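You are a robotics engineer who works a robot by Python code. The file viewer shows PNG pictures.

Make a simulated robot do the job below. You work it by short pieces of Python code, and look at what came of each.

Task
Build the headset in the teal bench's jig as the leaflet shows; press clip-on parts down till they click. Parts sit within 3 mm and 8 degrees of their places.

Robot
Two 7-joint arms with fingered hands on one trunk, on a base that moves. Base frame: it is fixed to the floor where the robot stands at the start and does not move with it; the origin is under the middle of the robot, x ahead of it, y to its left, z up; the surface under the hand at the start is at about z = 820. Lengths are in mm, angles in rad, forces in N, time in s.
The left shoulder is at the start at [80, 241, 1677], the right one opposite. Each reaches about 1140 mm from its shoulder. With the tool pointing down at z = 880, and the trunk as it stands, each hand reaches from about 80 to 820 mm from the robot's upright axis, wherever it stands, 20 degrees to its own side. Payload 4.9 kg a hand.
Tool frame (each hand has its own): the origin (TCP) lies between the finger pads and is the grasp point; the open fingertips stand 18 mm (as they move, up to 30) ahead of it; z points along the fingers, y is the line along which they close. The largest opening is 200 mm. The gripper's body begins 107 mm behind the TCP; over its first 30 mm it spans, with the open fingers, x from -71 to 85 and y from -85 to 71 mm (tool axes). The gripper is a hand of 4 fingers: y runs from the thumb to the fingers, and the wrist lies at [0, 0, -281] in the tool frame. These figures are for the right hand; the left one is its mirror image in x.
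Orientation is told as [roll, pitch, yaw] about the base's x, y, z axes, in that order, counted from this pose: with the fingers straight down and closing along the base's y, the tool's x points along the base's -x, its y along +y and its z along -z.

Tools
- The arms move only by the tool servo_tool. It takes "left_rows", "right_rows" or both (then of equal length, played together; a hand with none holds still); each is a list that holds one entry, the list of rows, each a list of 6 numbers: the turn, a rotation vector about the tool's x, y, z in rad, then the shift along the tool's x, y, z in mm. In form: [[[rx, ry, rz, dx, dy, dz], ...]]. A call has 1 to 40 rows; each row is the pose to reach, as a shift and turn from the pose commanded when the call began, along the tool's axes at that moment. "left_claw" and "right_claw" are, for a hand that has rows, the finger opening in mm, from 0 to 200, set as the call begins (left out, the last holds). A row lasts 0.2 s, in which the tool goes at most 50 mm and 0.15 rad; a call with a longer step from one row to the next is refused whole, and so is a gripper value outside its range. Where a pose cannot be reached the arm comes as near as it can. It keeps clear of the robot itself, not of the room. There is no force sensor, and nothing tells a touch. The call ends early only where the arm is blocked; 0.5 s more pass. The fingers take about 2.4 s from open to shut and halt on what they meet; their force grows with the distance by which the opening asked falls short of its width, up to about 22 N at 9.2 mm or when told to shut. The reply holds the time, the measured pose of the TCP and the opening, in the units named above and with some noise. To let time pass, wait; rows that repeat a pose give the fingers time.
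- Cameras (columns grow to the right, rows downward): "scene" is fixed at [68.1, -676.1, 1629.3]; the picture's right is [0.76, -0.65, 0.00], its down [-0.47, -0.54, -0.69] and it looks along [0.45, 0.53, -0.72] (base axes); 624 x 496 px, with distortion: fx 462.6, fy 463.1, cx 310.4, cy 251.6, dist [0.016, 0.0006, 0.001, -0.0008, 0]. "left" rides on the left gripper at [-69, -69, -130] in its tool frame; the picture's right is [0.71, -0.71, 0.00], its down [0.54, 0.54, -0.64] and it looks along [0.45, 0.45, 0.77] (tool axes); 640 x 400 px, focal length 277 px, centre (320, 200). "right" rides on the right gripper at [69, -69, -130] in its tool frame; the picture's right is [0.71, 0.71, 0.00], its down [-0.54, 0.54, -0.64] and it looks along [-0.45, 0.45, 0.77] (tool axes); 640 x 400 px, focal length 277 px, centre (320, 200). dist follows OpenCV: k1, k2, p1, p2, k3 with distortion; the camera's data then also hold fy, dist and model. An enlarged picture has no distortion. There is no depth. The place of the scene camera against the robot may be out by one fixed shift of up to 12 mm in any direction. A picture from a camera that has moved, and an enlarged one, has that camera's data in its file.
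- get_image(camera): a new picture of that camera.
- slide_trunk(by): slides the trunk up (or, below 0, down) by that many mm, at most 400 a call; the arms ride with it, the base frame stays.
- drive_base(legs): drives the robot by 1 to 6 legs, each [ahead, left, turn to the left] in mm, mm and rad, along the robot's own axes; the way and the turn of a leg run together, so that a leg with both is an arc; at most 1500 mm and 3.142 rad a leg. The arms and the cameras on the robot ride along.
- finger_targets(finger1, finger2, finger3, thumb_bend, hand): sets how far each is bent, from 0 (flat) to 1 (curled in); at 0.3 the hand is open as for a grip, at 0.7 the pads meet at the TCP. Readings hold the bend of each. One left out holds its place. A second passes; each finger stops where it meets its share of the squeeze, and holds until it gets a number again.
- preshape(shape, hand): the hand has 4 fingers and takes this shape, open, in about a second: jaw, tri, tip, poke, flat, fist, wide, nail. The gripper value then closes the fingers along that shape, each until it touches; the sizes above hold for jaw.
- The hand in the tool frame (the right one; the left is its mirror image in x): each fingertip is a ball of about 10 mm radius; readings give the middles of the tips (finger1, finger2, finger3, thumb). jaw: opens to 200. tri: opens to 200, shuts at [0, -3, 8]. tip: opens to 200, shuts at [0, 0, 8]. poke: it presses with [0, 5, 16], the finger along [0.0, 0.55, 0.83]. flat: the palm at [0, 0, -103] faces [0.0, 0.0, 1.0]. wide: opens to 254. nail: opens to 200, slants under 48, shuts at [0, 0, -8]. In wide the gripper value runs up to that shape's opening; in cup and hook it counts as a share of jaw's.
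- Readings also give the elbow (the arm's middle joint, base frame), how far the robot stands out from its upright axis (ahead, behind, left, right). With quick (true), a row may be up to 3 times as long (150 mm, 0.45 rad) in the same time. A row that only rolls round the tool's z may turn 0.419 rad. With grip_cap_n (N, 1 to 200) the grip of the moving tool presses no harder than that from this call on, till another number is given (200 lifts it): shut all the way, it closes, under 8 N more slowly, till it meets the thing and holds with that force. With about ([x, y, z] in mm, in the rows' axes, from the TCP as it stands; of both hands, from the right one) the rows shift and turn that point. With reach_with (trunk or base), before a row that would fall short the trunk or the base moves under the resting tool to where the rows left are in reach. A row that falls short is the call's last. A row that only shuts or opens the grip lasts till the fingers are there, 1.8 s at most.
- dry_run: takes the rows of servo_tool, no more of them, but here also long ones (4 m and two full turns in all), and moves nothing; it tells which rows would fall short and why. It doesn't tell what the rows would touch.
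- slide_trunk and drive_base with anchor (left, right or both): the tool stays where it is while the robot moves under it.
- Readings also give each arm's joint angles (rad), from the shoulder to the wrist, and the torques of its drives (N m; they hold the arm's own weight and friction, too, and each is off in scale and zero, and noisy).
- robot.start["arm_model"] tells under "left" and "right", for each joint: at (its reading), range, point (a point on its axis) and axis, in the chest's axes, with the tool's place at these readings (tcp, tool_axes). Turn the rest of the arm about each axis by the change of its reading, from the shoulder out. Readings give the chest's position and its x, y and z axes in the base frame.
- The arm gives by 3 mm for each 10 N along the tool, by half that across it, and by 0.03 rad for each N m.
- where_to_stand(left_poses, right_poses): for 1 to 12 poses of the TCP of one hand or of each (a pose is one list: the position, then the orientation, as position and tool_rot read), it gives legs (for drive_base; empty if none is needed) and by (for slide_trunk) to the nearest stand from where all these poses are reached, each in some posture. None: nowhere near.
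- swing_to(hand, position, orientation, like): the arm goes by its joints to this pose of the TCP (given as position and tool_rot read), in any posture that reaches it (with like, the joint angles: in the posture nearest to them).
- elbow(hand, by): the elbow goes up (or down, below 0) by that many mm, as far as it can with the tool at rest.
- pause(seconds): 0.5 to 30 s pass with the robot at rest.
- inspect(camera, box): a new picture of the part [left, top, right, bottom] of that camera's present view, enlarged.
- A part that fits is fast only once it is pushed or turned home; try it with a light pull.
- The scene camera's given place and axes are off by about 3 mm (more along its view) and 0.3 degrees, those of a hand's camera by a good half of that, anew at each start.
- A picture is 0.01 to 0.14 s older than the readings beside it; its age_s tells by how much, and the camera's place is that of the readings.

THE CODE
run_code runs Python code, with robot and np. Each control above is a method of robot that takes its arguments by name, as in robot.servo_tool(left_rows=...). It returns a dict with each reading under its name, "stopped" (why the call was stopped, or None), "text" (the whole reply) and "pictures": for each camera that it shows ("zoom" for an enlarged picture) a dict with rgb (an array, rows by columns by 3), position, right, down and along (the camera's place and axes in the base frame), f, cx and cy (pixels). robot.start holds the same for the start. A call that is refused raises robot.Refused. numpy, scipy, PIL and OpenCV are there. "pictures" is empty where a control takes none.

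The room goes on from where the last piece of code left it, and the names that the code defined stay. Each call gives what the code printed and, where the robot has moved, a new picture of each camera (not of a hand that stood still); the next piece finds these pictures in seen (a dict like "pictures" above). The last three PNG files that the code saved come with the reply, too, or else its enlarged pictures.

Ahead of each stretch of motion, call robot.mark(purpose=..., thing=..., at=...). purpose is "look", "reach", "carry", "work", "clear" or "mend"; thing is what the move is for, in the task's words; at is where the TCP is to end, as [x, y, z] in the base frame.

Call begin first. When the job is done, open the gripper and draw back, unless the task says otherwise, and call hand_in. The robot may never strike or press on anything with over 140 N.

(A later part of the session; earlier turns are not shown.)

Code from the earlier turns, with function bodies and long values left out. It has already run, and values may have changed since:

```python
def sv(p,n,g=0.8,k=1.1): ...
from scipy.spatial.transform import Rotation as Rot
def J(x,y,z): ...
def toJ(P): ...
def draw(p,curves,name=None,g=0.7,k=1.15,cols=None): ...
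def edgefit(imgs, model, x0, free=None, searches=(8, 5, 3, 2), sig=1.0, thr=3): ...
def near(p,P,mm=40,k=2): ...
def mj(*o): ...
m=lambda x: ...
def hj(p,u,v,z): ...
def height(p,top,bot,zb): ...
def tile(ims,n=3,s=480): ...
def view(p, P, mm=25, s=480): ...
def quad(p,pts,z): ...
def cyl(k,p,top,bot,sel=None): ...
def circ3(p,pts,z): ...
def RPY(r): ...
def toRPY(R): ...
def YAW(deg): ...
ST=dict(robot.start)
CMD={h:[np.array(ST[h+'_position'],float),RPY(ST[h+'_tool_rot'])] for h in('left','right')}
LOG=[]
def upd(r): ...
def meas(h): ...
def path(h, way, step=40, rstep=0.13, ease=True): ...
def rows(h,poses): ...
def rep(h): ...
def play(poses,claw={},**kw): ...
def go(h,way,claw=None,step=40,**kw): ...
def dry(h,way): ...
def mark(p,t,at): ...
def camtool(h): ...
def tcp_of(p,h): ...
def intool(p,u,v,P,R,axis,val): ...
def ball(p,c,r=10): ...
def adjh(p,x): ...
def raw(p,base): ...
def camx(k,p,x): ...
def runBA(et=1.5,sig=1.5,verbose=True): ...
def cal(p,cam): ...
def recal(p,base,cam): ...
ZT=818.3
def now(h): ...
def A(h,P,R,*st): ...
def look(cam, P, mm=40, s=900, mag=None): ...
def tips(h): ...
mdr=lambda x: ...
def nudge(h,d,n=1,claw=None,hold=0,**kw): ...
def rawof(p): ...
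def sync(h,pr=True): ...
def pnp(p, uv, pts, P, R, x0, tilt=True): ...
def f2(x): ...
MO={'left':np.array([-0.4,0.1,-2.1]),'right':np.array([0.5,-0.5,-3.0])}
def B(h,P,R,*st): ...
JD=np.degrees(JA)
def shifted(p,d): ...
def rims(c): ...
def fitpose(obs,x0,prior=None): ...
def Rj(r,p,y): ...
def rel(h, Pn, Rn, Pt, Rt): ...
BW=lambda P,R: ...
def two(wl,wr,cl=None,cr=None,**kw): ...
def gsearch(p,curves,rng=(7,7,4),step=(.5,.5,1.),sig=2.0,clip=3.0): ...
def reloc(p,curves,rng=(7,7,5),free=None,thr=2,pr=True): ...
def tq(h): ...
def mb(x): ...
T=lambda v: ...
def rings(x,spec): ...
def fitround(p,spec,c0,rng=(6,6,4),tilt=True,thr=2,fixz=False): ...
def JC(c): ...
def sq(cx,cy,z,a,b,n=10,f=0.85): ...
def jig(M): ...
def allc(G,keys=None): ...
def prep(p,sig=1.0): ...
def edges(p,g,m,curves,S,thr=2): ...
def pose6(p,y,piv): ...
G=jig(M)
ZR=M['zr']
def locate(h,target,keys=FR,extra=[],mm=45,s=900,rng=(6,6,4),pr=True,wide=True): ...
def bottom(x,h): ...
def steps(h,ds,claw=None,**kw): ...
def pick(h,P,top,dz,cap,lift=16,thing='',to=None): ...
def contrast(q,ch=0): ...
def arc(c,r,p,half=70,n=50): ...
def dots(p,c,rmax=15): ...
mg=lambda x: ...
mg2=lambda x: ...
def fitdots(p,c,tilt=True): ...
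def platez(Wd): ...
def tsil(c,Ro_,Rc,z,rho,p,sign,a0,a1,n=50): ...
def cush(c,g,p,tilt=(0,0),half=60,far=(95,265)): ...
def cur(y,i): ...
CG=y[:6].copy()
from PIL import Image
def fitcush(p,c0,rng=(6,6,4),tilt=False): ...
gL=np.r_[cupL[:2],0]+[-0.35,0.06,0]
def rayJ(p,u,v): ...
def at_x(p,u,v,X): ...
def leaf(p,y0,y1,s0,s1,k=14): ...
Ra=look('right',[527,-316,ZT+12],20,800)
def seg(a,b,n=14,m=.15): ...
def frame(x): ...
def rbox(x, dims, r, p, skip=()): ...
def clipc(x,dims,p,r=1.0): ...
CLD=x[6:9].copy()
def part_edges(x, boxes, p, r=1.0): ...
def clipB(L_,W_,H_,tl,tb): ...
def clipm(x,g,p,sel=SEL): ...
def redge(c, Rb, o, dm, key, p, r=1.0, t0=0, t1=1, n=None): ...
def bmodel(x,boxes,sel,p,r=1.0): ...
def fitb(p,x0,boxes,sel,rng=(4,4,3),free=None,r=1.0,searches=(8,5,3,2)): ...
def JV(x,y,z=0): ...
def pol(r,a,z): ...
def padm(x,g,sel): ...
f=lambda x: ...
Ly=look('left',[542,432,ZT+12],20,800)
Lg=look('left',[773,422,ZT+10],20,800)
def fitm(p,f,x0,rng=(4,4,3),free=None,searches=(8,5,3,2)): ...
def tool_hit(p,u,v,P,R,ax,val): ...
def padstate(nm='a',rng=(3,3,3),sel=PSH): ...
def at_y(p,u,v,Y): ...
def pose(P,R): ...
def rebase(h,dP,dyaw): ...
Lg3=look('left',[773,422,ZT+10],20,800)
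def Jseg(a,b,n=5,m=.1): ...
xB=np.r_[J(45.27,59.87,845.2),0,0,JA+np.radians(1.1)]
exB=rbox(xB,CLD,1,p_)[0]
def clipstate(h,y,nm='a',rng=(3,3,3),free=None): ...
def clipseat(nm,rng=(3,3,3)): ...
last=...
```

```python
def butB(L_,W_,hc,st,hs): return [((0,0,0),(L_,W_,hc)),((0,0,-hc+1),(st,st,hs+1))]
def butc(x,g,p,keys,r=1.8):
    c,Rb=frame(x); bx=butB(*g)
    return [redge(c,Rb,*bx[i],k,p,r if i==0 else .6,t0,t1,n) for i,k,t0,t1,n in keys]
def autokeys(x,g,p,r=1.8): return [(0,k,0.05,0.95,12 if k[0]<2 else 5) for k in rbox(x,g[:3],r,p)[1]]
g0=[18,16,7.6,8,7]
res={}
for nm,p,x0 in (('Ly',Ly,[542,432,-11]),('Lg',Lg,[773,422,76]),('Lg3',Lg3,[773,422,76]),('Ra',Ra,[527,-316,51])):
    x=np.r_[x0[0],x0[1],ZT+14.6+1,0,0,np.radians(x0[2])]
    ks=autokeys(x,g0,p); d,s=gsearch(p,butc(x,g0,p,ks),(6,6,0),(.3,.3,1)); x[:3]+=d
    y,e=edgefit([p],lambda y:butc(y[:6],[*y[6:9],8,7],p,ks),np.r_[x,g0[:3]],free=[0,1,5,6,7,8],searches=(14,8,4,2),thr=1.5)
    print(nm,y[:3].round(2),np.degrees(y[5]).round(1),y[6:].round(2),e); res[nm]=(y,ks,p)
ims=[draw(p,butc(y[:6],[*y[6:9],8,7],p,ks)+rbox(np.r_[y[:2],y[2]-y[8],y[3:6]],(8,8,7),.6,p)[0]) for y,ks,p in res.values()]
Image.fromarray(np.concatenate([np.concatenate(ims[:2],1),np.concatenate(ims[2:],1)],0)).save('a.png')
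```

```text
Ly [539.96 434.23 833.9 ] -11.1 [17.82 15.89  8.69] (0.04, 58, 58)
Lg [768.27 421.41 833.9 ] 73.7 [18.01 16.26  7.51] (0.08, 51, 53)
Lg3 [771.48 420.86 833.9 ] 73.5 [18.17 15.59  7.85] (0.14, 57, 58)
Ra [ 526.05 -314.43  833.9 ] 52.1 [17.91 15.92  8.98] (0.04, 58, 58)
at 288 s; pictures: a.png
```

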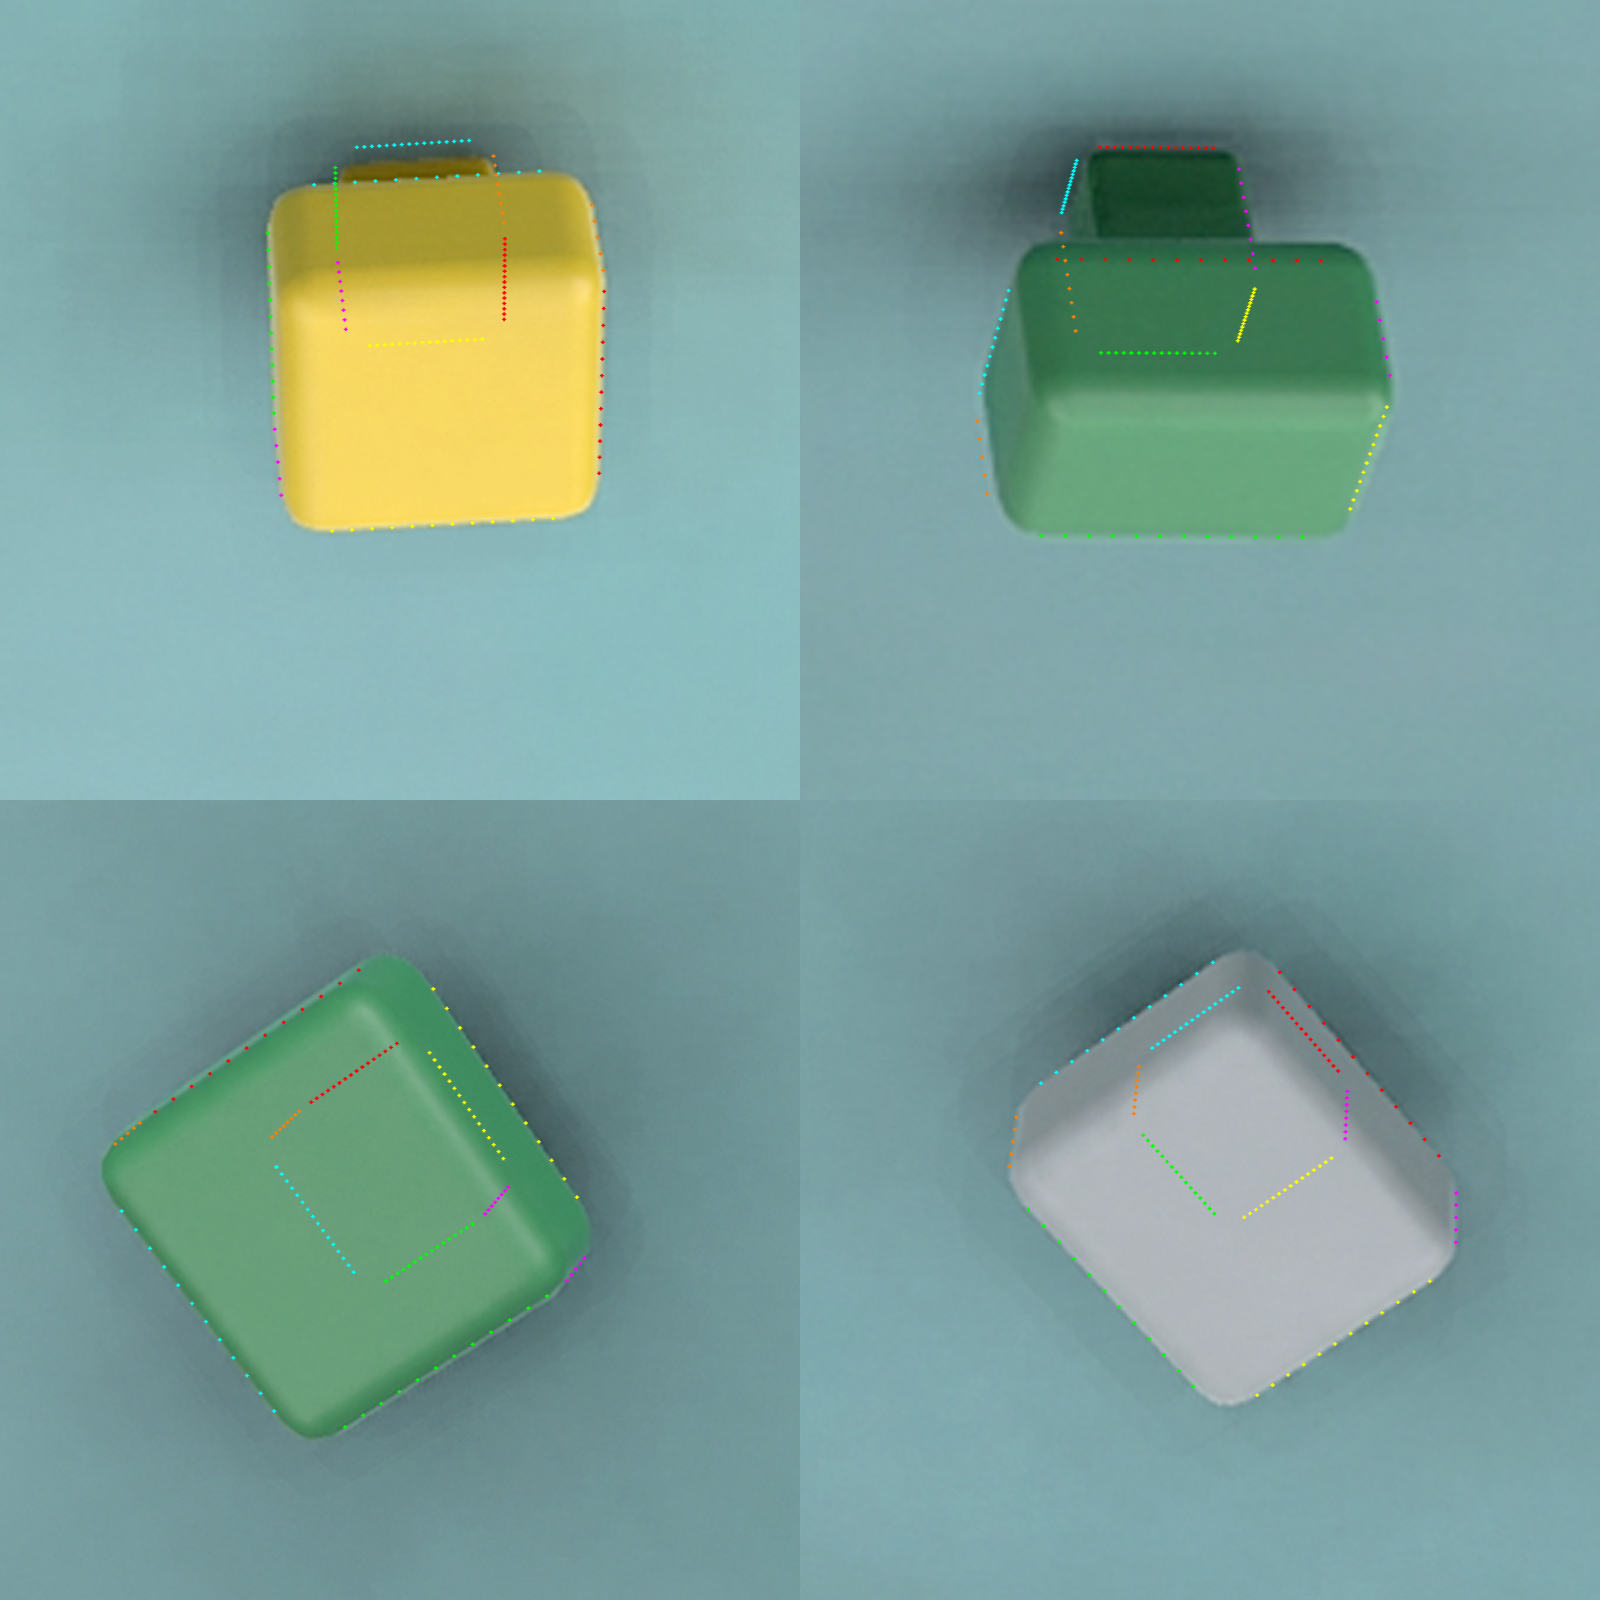

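```python
print([(e['t'],e['left_fingertips'][0],e['left_fingertips'][1]) for e in LOG[21:28]])
def dry2(h,w):
    r=robot.dry_run(**{h+'_rows':rows(h,[(a[0],a[1]) for a in w])}); print(r['text'])
dry2('left',[B('left',[488,-60,905],Rj(0,0,-180)),B('left',[540,434,860],YAW(-191)),B('left',[540,434,832],YAW(-191)),B('left',[500,260,900],YAW(-140)),B('left',J(-15,106.4,870),Rj(0,0,-90)),B('left',J(-15,106.4,840),Rj(0,0,-90)),B('left',J(-39,106.4,840),Rj(0,0,-90)),B('left',J(-39,106.4,900),Rj(0,0,-90)),B('left',[771,421,832],YAW(-106))])
print(ST['left_joint angles'],ST['right_joint angles'])
```

```text
[(29.3, [-119.8, -0.5, 5.0], [-0.2, 15.7, -8.8]), (32.1, [-119.6, 0.1, 3.7], [-0.2, 15.7, -8.8]), (33.5, [-121.1, 0.5, 4.4], [-0.2, 15.7, -8.8]), (34.4, [-121.1, -0.6, 3.3], [-0.2, 15.7, -8.8]), (35.5, [-122.5, -1.6, 3.1], [0.1, 20.8, -8.9]), (36.4, [-140.5, -0.1, -8.2], [0.7, 22.5, -8.5]), (41.3, [-146.2, 0.5, -12.8], [0.0, 22.9, -7.7])]
every row is in reach
left fingertips at the last pose, as now bent (base frame): [[732.0, 286.0, 843.0], [793.0, 415.0, 825.0], [806.0, 545.0, 833.0], [766.0, 423.0, 829.0]]
[-0.258, -0.028, -0.291, 1.77, 0.134, -1.585, -0.773] [0.983, 1.314, -2.161, 1.845, 1.119, -1.107, -0.344]
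at 288 s; pictures: scene
```

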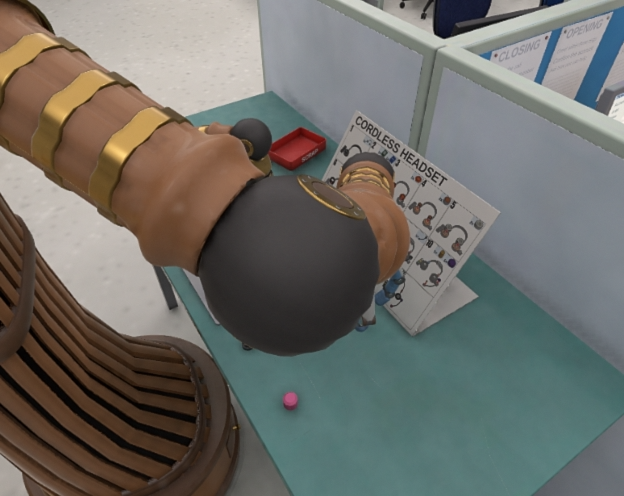

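```python
mark('clear','red clip',[485,0,910])
steps('left',[[0,0,-1.5],[0,0,-3]])
upd(robot.finger_targets(finger2=0.61,thumb_bend=0.64,hand='left')); tips('left')
cl,Rl=CMD['left']
go('left',[(cl+[0,1,14],Rl,14),(cl+[0,10,44],Rl,30),B('left',[488,20,915],YAW(-188))]); tips('left')
YB=np.array([540.3,434.0,ZT+14.3])
mark('reach','yellow button',YB)
upd(robot.preshape(shape='nail',hand='left')); tips('left')
go('left',[B('left',[520,300,905],YAW(-190),30),B('left',[538,415,872],YAW(-191),20),B('left',[540.3,434,852],YAW(-191),8)],claw=34,grip_cap_n=5); tips('left')
PL,RL=sync('left')
La=look('left',YB-[0,0,3],40,1000); sv(La,'a',0.7)
```

```text
left t 289.0 pos [488.5 -65.  849. ] rot [ 12.15   0.4  173.26] err [-2.7  2.8  0.6] [-0.28 -0.16 -0.01] w 126.4 stop None
left w 128.4 [[-141.2, -0.2, -9.0], [0.1, 32.4, 8.1], [128.1, -0.2, -2.7], [0.3, -22.0, 6.9]] [0.0, 0.61, 0.18, 0.64]
left t 291.7 pos [485.9  21.8 916. ] rot [  0.17   0.34 172.12] err [-3.3  2.9  0.2] [-0.22 -0.32  0.12] w 129.1 stop None
left w 129.1 [[-141.2, -0.2, -9.0], [0.1, 32.4, 8.1], [128.1, -0.2, -2.7], [0.4, -24.8, 7.8]] [0.0, 0.61, 0.18, 0.64]
left w 186.6 [[-146.7, 0.2, -13.1], [-0.6, 106.9, 8.7], [144.9, -0.6, -12.3], [0.6, -104.9, 9.7]] [0.0, 0.31, 0.0, 0.33]
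left t 297.3 pos [540.1 435.1 853.3] rot [  0.34   0.23 169.14] err [-1.4  2.2  0.5] [-0.38 -0.16  0.14] w 34.7 stop None
left w 34.7 [[-144.1, 1.2, -10.8], [0.1, 26.3, -7.8], [145.4, -0.2, -13.8], [0.3, -27.4, -7.9]] [0.0, 0.69, 0.0, 0.58]
left now [540.96 434.94 851.45] [  0.44   0.34 169.1 ] off [-0.52  2.07 -1.4 ] [-0.5  -0.25  0.1 ] 0
at 297 s; pictures: scene, left, a.png
```

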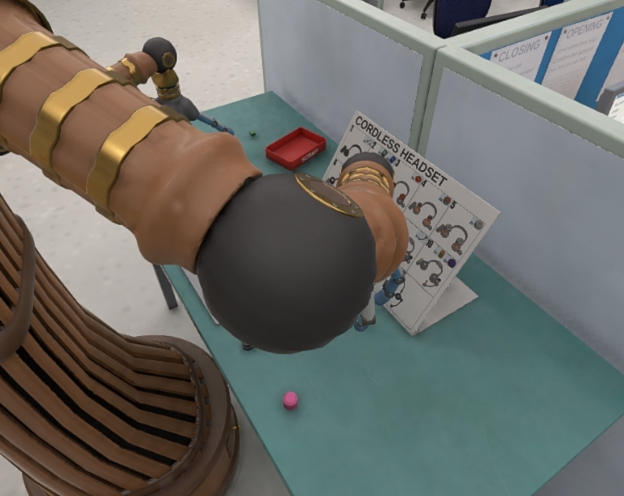

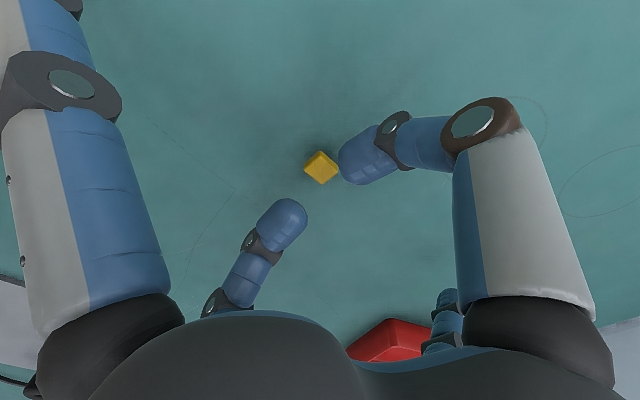

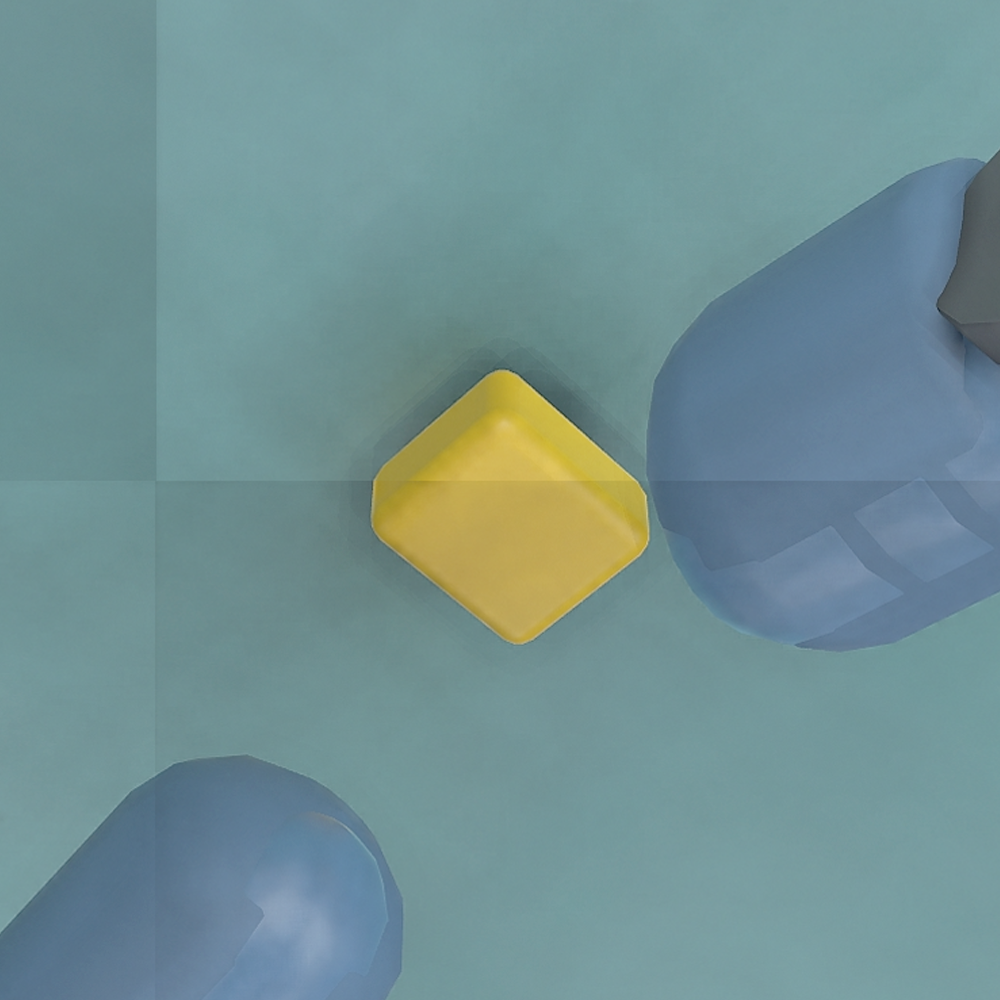

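```python
BG=[17.9,15.9,8.6,7.7,5.7]
def fitbut(p,x0,ks=None,rng=(3,3,2),free=None,searches=(8,5,3,2)):
    ks=ks or autokeys(x0,BG,p)
    return fitm(p,lambda x:butc(x,BG,p,ks),x0,rng=rng,free=free,searches=searches)
x,cs=fitbut(La,np.r_[540.3,434,ZT+15,0,0,np.radians(-11)],free=[0,1,2,5]); print(RL.T@(x[:3]-PL),x[:3]-PL, 'table in cmd',CMD['left'][0][2]+x[2]-PL[2]-14.3); draw(La,cs,'a')
xy_=x.copy(); print(autokeys(x,BG,La))
```

```text
fit [541.64 433.54 833.71] [  0.     0.   -11.07] (0.04, 56, 58)
[ 0.829  1.115 17.755] [  0.682  -1.406 -17.741] table in cmd 820.8026036723553
[(0, (0, 1, -1), 0.05, 0.95, 12), (0, (0, -1, 1), 0.05, 0.95, 12), (0, (1, 1, 1), 0.05, 0.95, 12), (0, (1, -1, -1), 0.05, 0.95, 12), (0, (2, 1, 1), 0.05, 0.95, 5), (0, (2, -1, -1), 0.05, 0.95, 5)]
at 297 s; pictures: a.png
```

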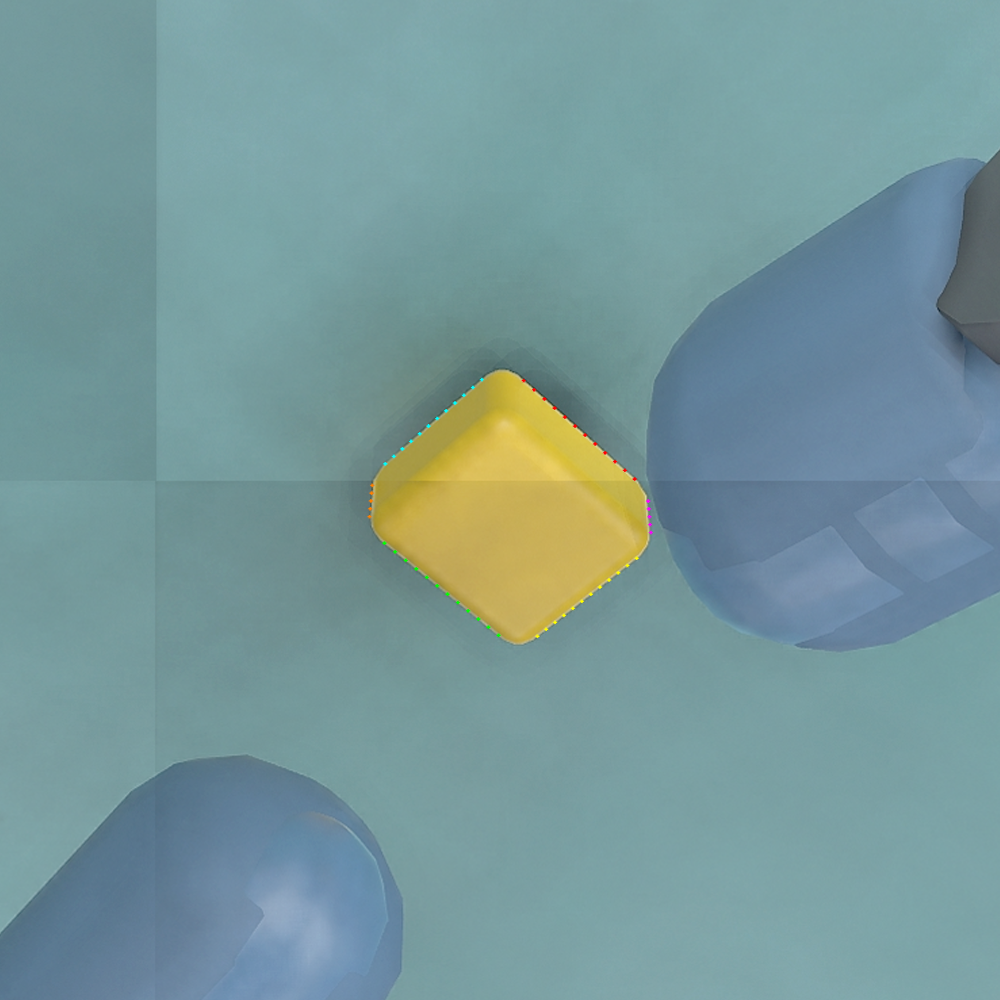

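```python
d=np.array([0.75,-1.3,0])
steps('left',[d+[0,0,-z] for z in (6,12,17,20.2)]); tips('left')
nudge('left',[0,0,0],claw=0,grip_cap_n=5); tips('left')
PL,RL=sync('left')
La=look('left',PL-[0,0,2],30,900); sv(La,'a',0.7)
```

```text
left t 298.4 pos [539.1 434.8 832.2] rot [  0.34   0.23 169.14] err [-3.1  3.2 -0.4] [-0.38 -0.16  0.14] w 34.7 stop None
left w 34.7 [[-144.1, 1.2, -10.8], [0.1, 26.3, -7.8], [145.4, -0.2, -13.8], [0.3, -27.4, -7.9]] [0.0, 0.69, 0.0, 0.58]
left t 300.1 pos [539.1 434.5 832.6] rot [  0.29   0.29 169.14] err [-3.1  2.9 -0. ] [-0.34 -0.23  0.14] w 10.9 stop None
left w 10.9 [[-134.4, 0.1, -4.5], [-0.3, 14.4, -7.6], [135.7, 0.7, -5.7], [-0.4, -13.5, -8.6]] [0.12, 0.73, 0.12, 0.63]
left now [540.92 434.17 833.  ] [  0.25   0.33 169.1 ] off [-1.31  2.6   0.36] [-0.31 -0.28  0.1 ] 0
at 300 s; pictures: scene, left, a.png
```

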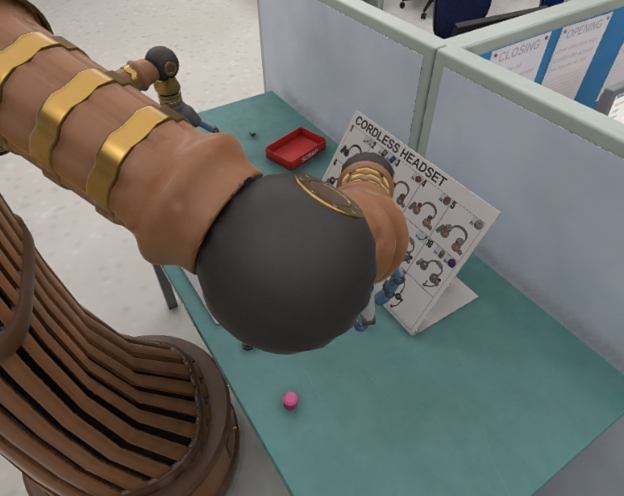

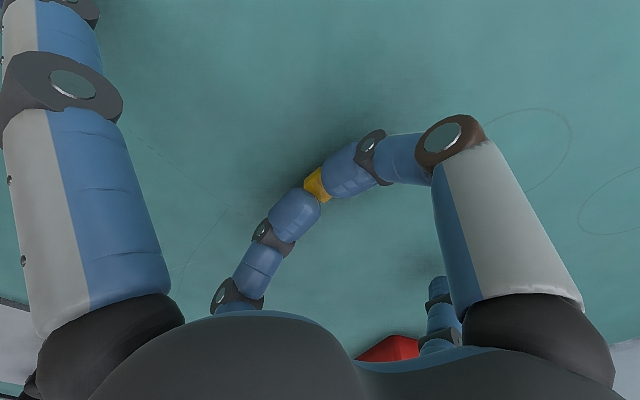

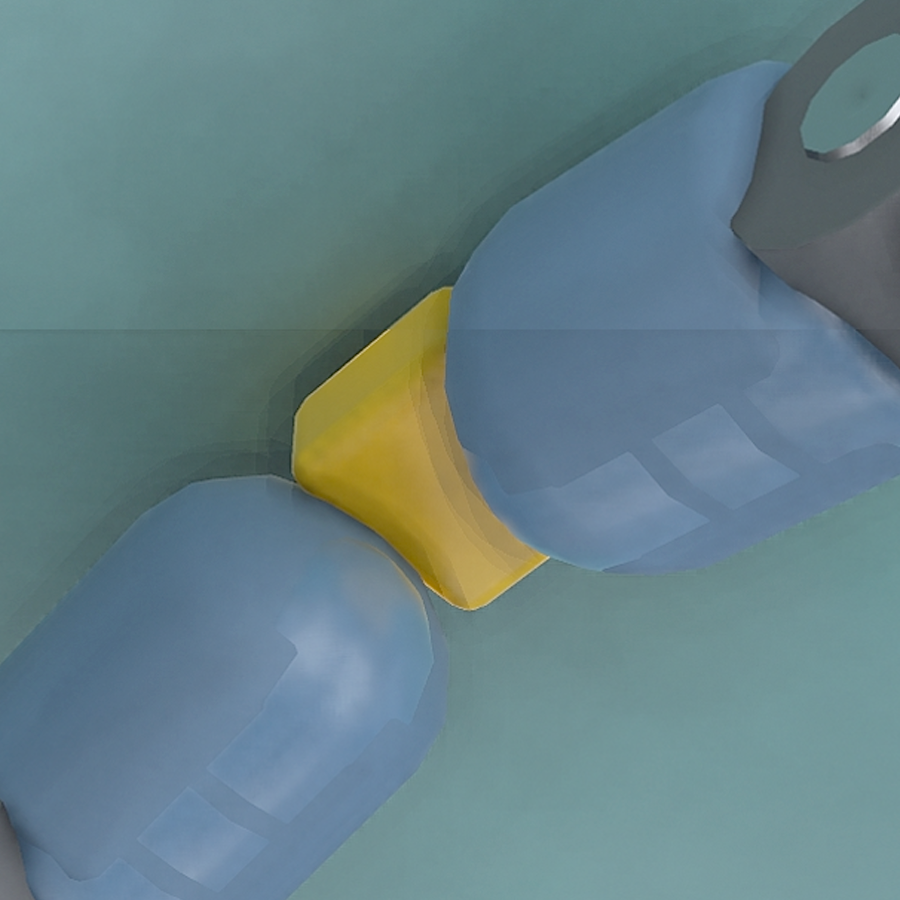

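```python
KH=[(0,(1,-1,-1),0.05,0.9,12),(0,(2,-1,-1),0.05,0.95,5),(0,(0,-1,1),0.0,0.12,3),(0,(0,-1,1),0.85,1,3),(0,(1,1,1),0.02,0.4,6)]
x,cs=fitbut(La,np.r_[PL+RL@[0,0,-2.5],0,0,xy_[5]],KH,rng=(2,2,2),free=[0,1,2,5]); print(RL.T@(x[:3]-PL)); draw(La,cs,'b')
mark('carry','yellow button',J(-15,106.4,846))
steps('left',[[0,0,1.5],[0,0,4],[0,0,8],[0,0,13]]); tips('left')
PL,RL=sync('left')
La=look('left',PL-[0,0,2],30,900); sv(La,'a',0.7)
```

```text
fit [541.42 434.88 835.8 ] [  0.     0.   -11.07] (0.21, 28, 29)
[ 0.378 -0.776 -2.798]
left t 301.5 pos [540.2 433.3 845.1] rot [  0.29   0.4  169.08] err [-2.   1.7 -0.5] [-0.36 -0.34  0.08] w 10.5 stop None
left w 10.5 [[-123.1, 0.2, 2.8], [-0.3, 14.4, -7.6], [121.9, 0.3, 3.0], [0.2, -13.9, -8.3]] [0.21, 0.73, 0.22, 0.63]
left now [541.33 433.29 844.72] [  0.34   0.34 169.13] off [-0.89  1.72 -0.92] [-0.4  -0.27  0.13] 0
at 301 s; pictures: scene, left, b.png, a.png
```

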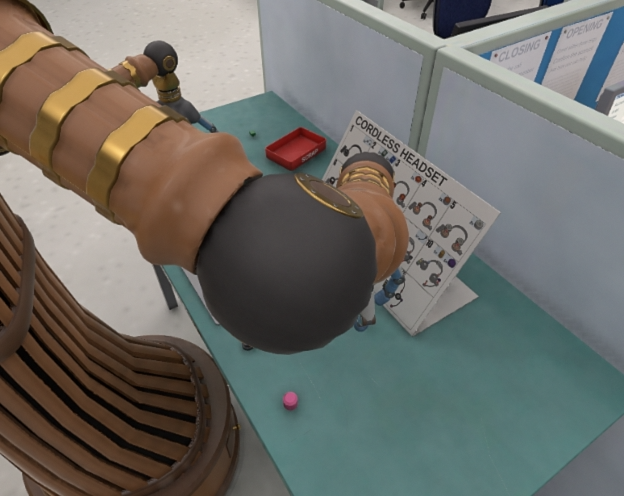

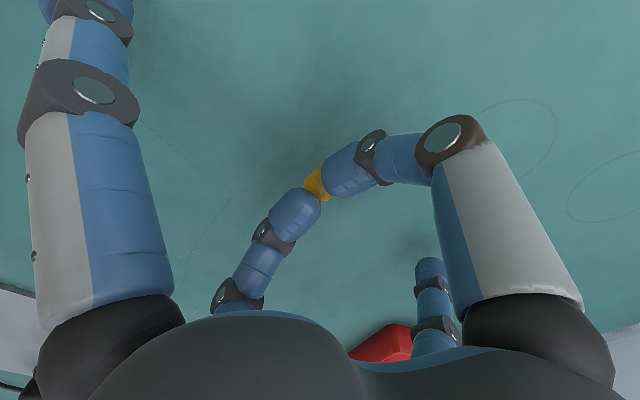

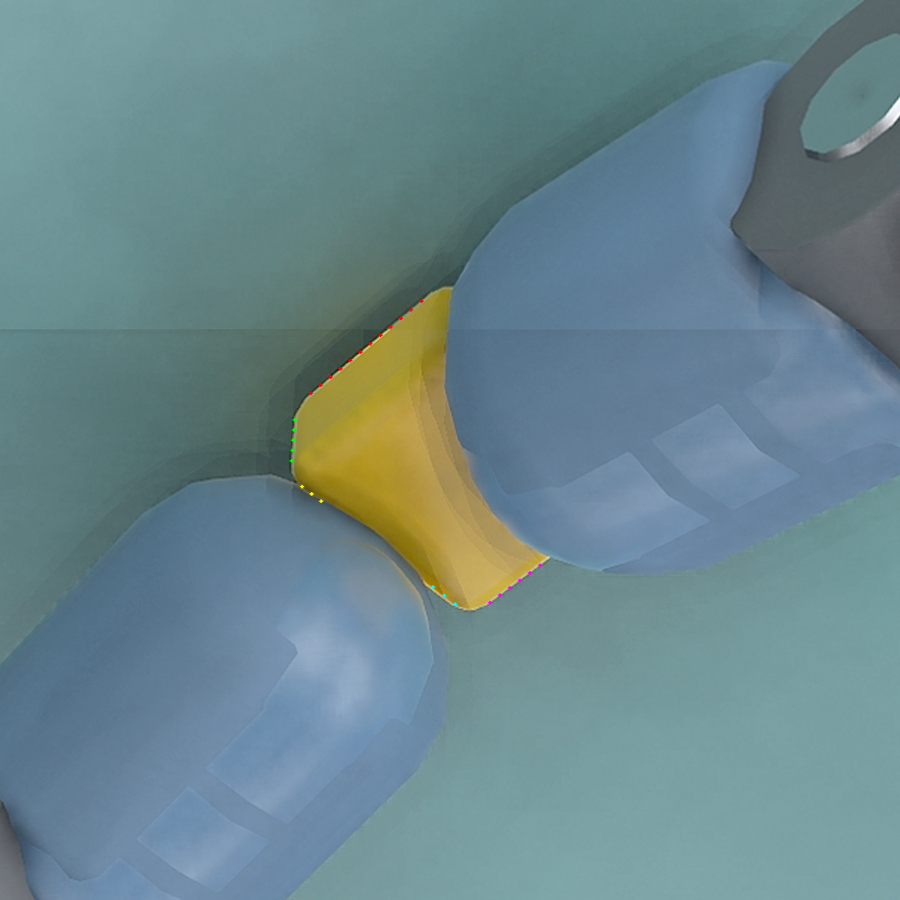

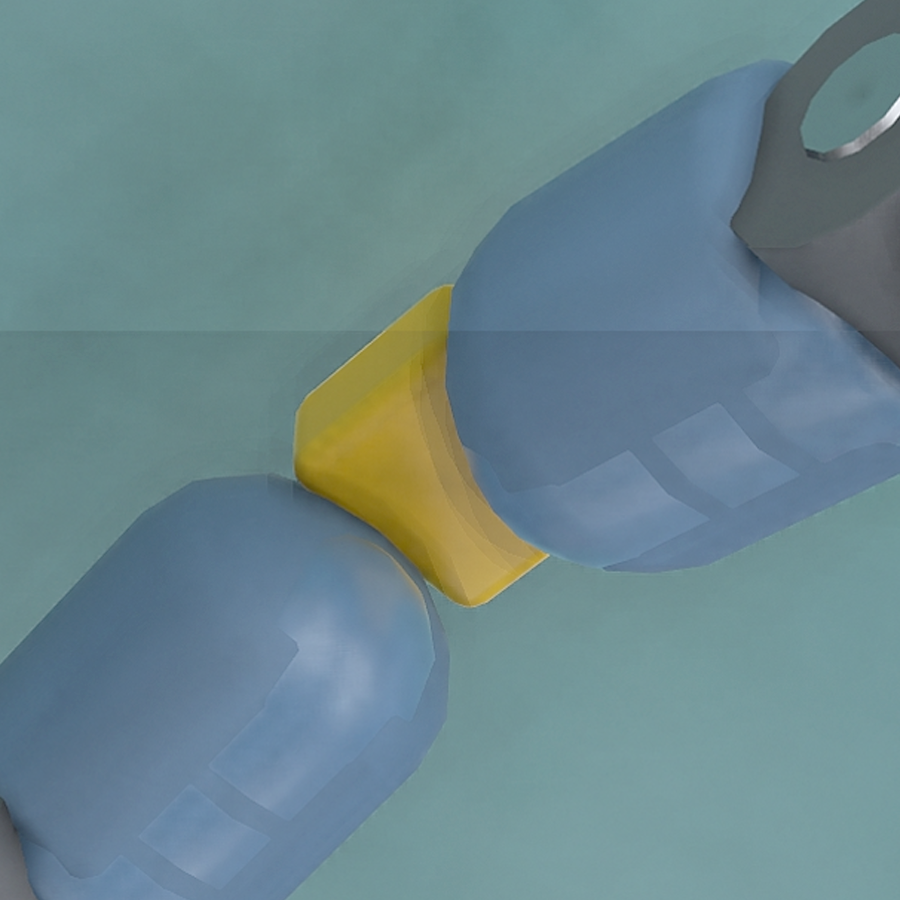

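```python
x,cs=fitbut(La,np.r_[PL+RL@[0.4,-0.7,-2.8],0,0,xy_[5]],KH,rng=(2,2,2),free=[0,1,2,5]); offB=RL.T@(x[:3]-PL); RBt=RL.T@frame(x)[1]; print(offB)
x5,cs=fitbut(La,x,KH,rng=None); print(RL.T@(x5[:3]-PL))
HZ=836.14
def hole(k): return J(-15+24*k,106.4,HZ)
print([toJ(np.mean(np.concatenate(G['hole'][4*i:4*i+4]),0)).round(2) for i in range(3)])
Rl=Rj(0,0,-90); MO['left']=np.array([-1.8,2.0,-0.85])
tH=hole(0)+[0,0,14.3+4]-Rl@offB
go('left',[B('left',[530,400,880],YAW(-181),30),B('left',[490,250,900],YAW(-135)),B('left',tH+[2,12,42],Rl),B('left',tH+[0,0,28],Rl,20),B('left',tH,Rl,10)]); tips('left')
def panel():
    z=HZ; return [Jseg((-48,119.4,z),(18,119.4,z),24,0),Jseg((-48,93.4,z),(18,93.4,z),24,0),Jseg((-53,98,z),(-53,115,z),8,0),Jseg((23,98,z),(23,115,z),8,0)]
C,Pn,Rn,Wd=locate('left',hole(0)+[0,0,8],keys=['hole','strL','arc','rib'],extra=exB,mm=45,s=1000,rng=(3.6,3.6,3))
draw(C,allc(G,['hole'])+panel(),'a',0.6); draw(Wd,allc(G,['hole','strL','arc','rib'])+exB,'b')
```

```text
fit [541.9  434.01 847.25] [  0.     0.   -11.49] (0.2, 29, 29)
[ 0.435 -0.791 -2.529]
fit [541.91 434.34 847.56] [ -1.46   1.38 -12.36] (0.16, 29, 29)
[ 0.386 -1.119 -2.845]
[array([-39.06, 106.38, 836.14]), array([-15.  , 106.38, 836.14]), array([  9.05, 106.38, 836.14])]
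left t 305.4 pos [451.8  98.  852.6] rot [ -0.23  -0.17 -98.09] err [-1.4  2.1 -0.2] [-0.14  0.25 -0.04] w 10.5 stop None
left w 10.5 [[-123.1, 0.2, 2.8], [-0.3, 14.4, -7.6], [121.9, 0.3, 3.0], [0.2, -13.9, -8.3]] [0.21, 0.73, 0.22, 0.63]
locate [ 0.76  0.49 -1.4 ] [ 0.01 -0.03 -0.14] close 10/10 wide 32/35 true-cmd [-1.81  1.4  -1.07]
at 305 s; pictures: scene, left, a.png, b.png
```

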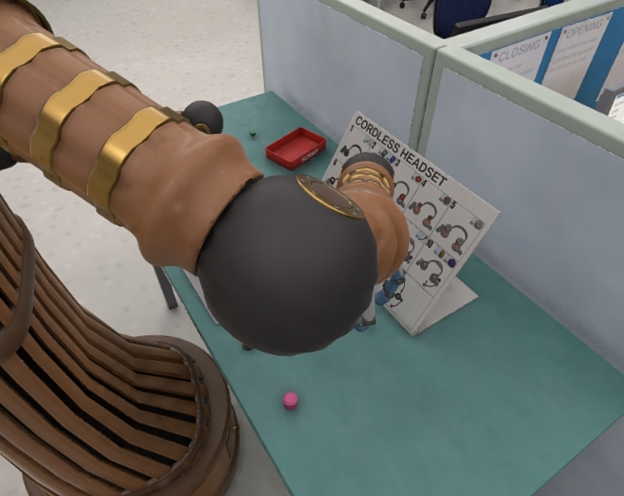

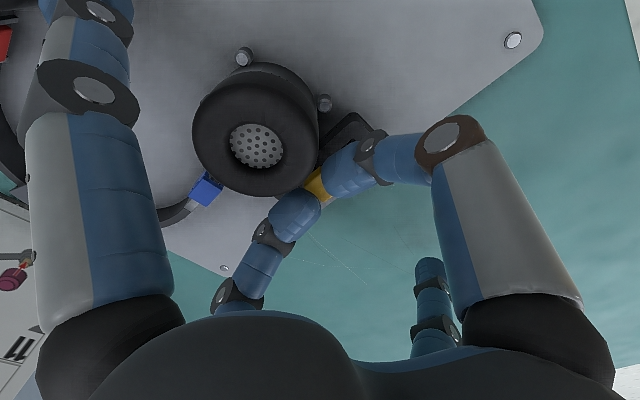

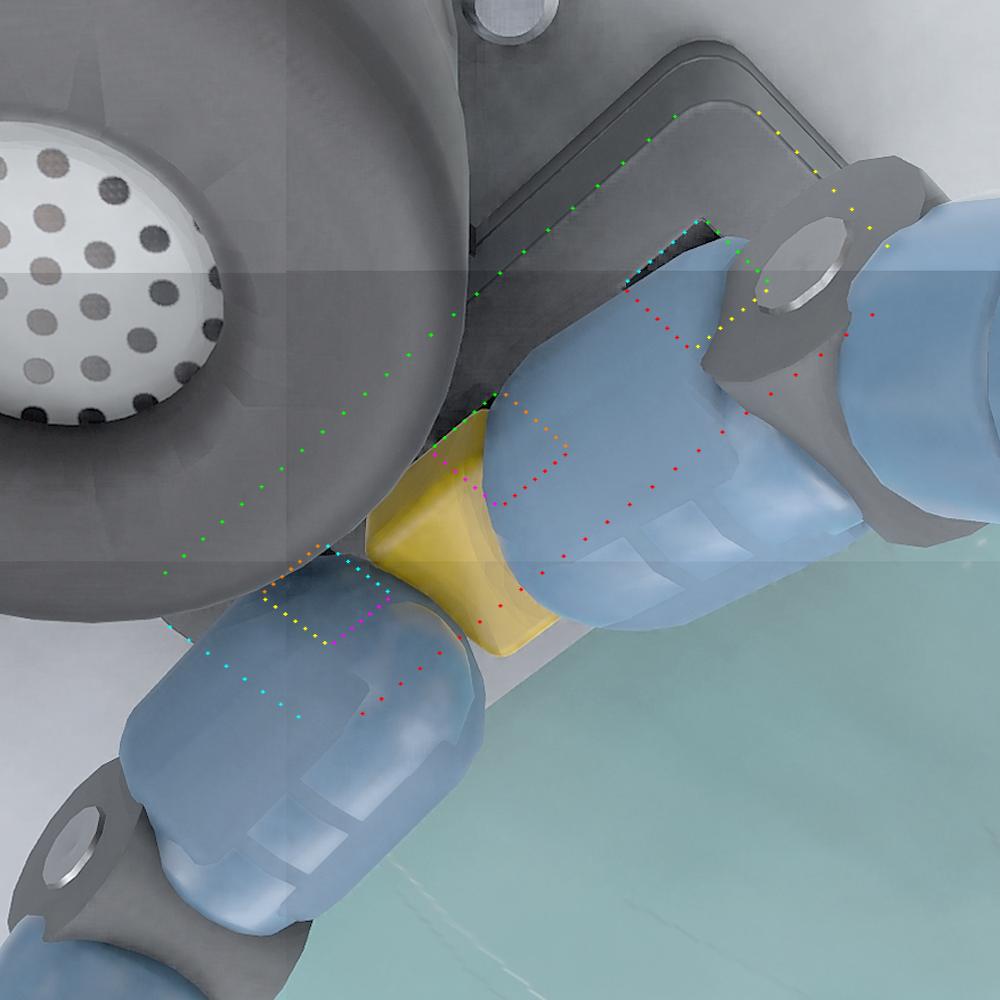

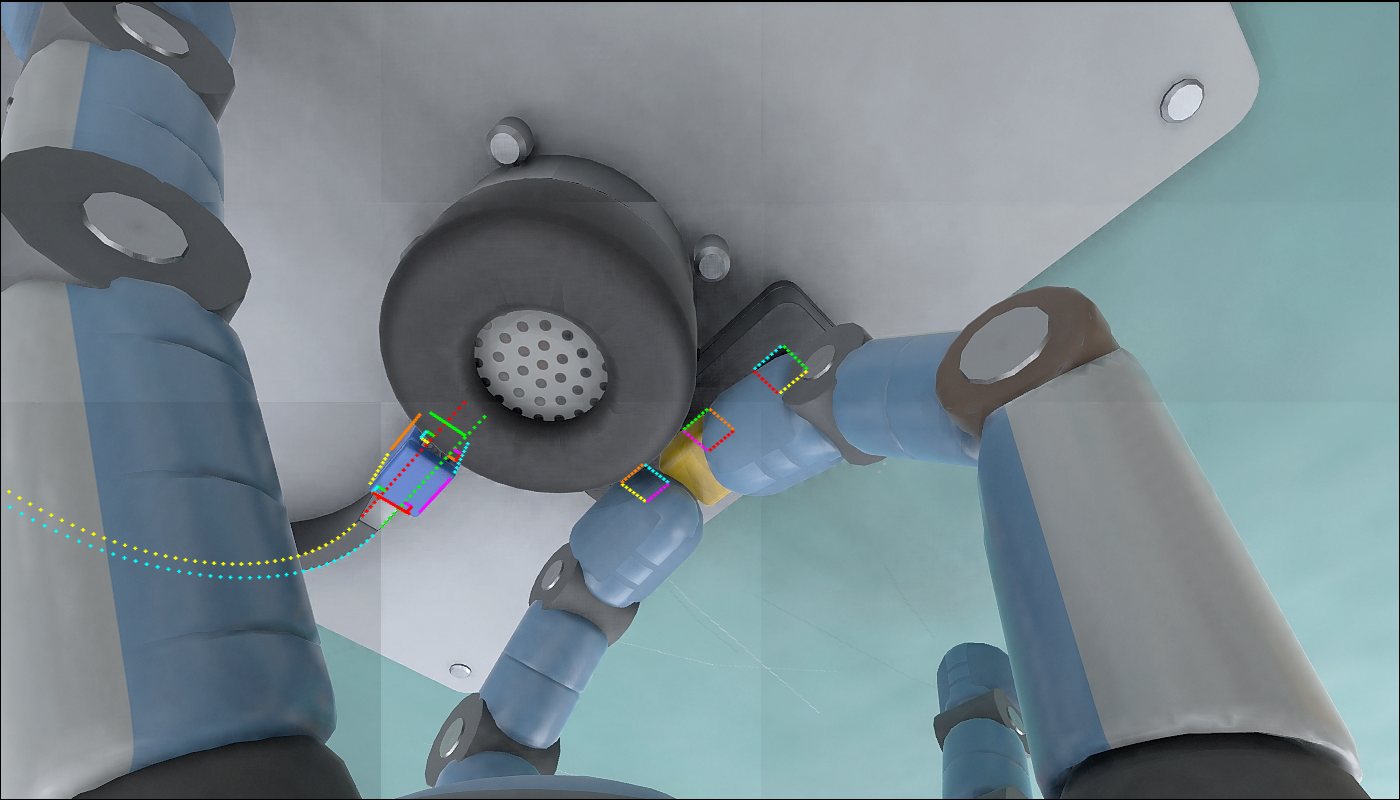

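```python
G['panel']=panel()
def butstate(h,k,ks=KH,nm='a',rng=(2.4,2.4,3),extra=[]):
    p_=cal(robot.get_image(camera=h)['pictures'][h],h)
    exL=cush(gL+[0.25,-0.1,ZR+0.6],CG,p_,half=80)[1:]
    C,Pn,Rn,Wd=locate(h,hole(k)+[0,0,8],keys=['hole','panel','strL','arc','rib'],extra=exL+rbox(xB,CLD,1,p_)[0]+extra,mm=45,s=1000,rng=rng)
    x0=np.r_[Pn+Rn@offB,Rot.from_matrix(Rn@RBt).as_euler('xyz')]
    x,cs=fitbut(C,x0,ks,rng=(1.5,1.5,0),free=[0,1,5]); c,Rb=frame(x)
    x5,_=fitbut(C,x,ks,rng=None,free=[0,1,3,4,5]); c5,R5=frame(x5)
    h0=toJ(hole(k))
    print('top',(toJ(c)-h0).round(2),'tip',(toJ(c+Rb@[0,0,-14.3])-h0).round(2),'yaw',round(np.degrees(x[5])-JD,2),'| tilt-fit tip',(toJ(c5+R5@[0,0,-14.3])-h0).round(2),'| pred',(toJ(x0[:3])-h0).round(2))
    draw(C,cs+allc(G,['hole','panel'])+exL,nm,0.6); return C,x,Wd
C,x,Wd=butstate('left',0)
```

```text
locate [ 0.97  0.52 -1.9 ] [ 0.36 -0.2  -0.06] close 53/66 wide 116/135 true-cmd [-1.62  1.38 -1.59]
fit [450.85  97.7  853.7 ] [ 0.29  0.21 81.3 ] (0.24, 25, 26)
fit [450.77  97.76 853.7 ] [-0.86  0.9  80.84] (0.24, 23, 26)
top [ 0.27 -0.66 17.56] tip [ 0.2  -0.71  3.26] yaw 89.35 | tilt-fit tip [ 0.4  -0.84  3.27] | pred [ 0.26 -0.59 17.56]
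at 305 s; pictures: a.png
```

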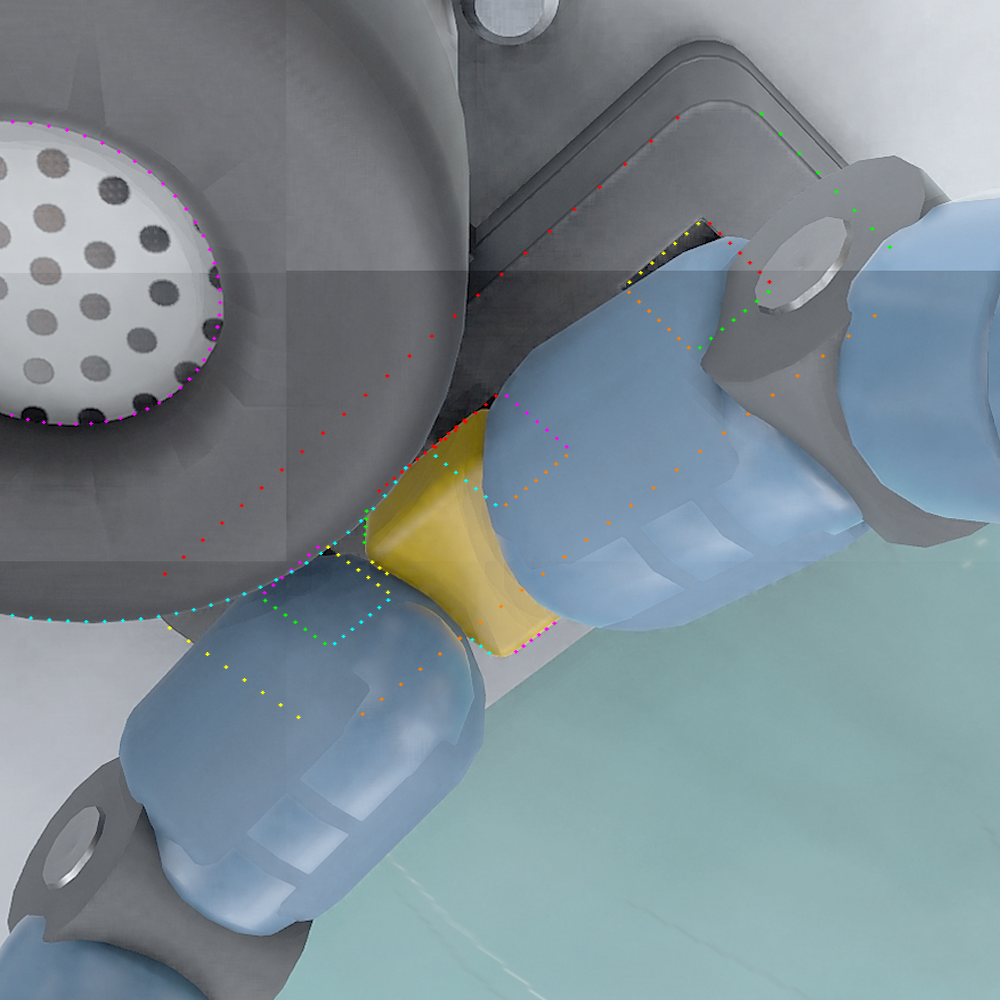

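```python
d=JV(-0.2,0.6)
steps('left',[d+[0,0,-z] for z in (1.2,2.5,4,5.5)]); tips('left')
C,x,Wd=butstate('left',0)
```

```text
left t 306.5 pos [452.2  97.8 850.3] rot [  0.11  -0.23 -98.38] err [-0.9  1.3  3. ] [-0.24 -0.08 -0.32] w 10.9 stop None
left w 10.9 [[-123.1, 0.2, 2.8], [-0.3, 14.4, -7.6], [121.9, 0.3, 3.0], [0.2, -13.9, -9.0]] [0.21, 0.73, 0.22, 0.63]
locate [ 0.92  0.13 -1.63] [ 0.28 -0.14 -0.02] close 52/59 wide 102/120 true-cmd [-1.88  1.14  0.87]
fit [450.73  98.25 850.65] [ 0.21  0.27 81.67] (0.2, 20, 23)
fit [450.61  98.24 850.65] [-1.01 -0.07 80.98] (0.14, 21, 25)
top [ 0.09 -0.13 14.51] tip [ 0.03 -0.2   0.21] yaw 89.73 | tilt-fit tip [ 0.22 -0.15  0.22] | pred [-0.16 -0.27 14.51]
at 307 s; pictures: scene, left, a.png
```

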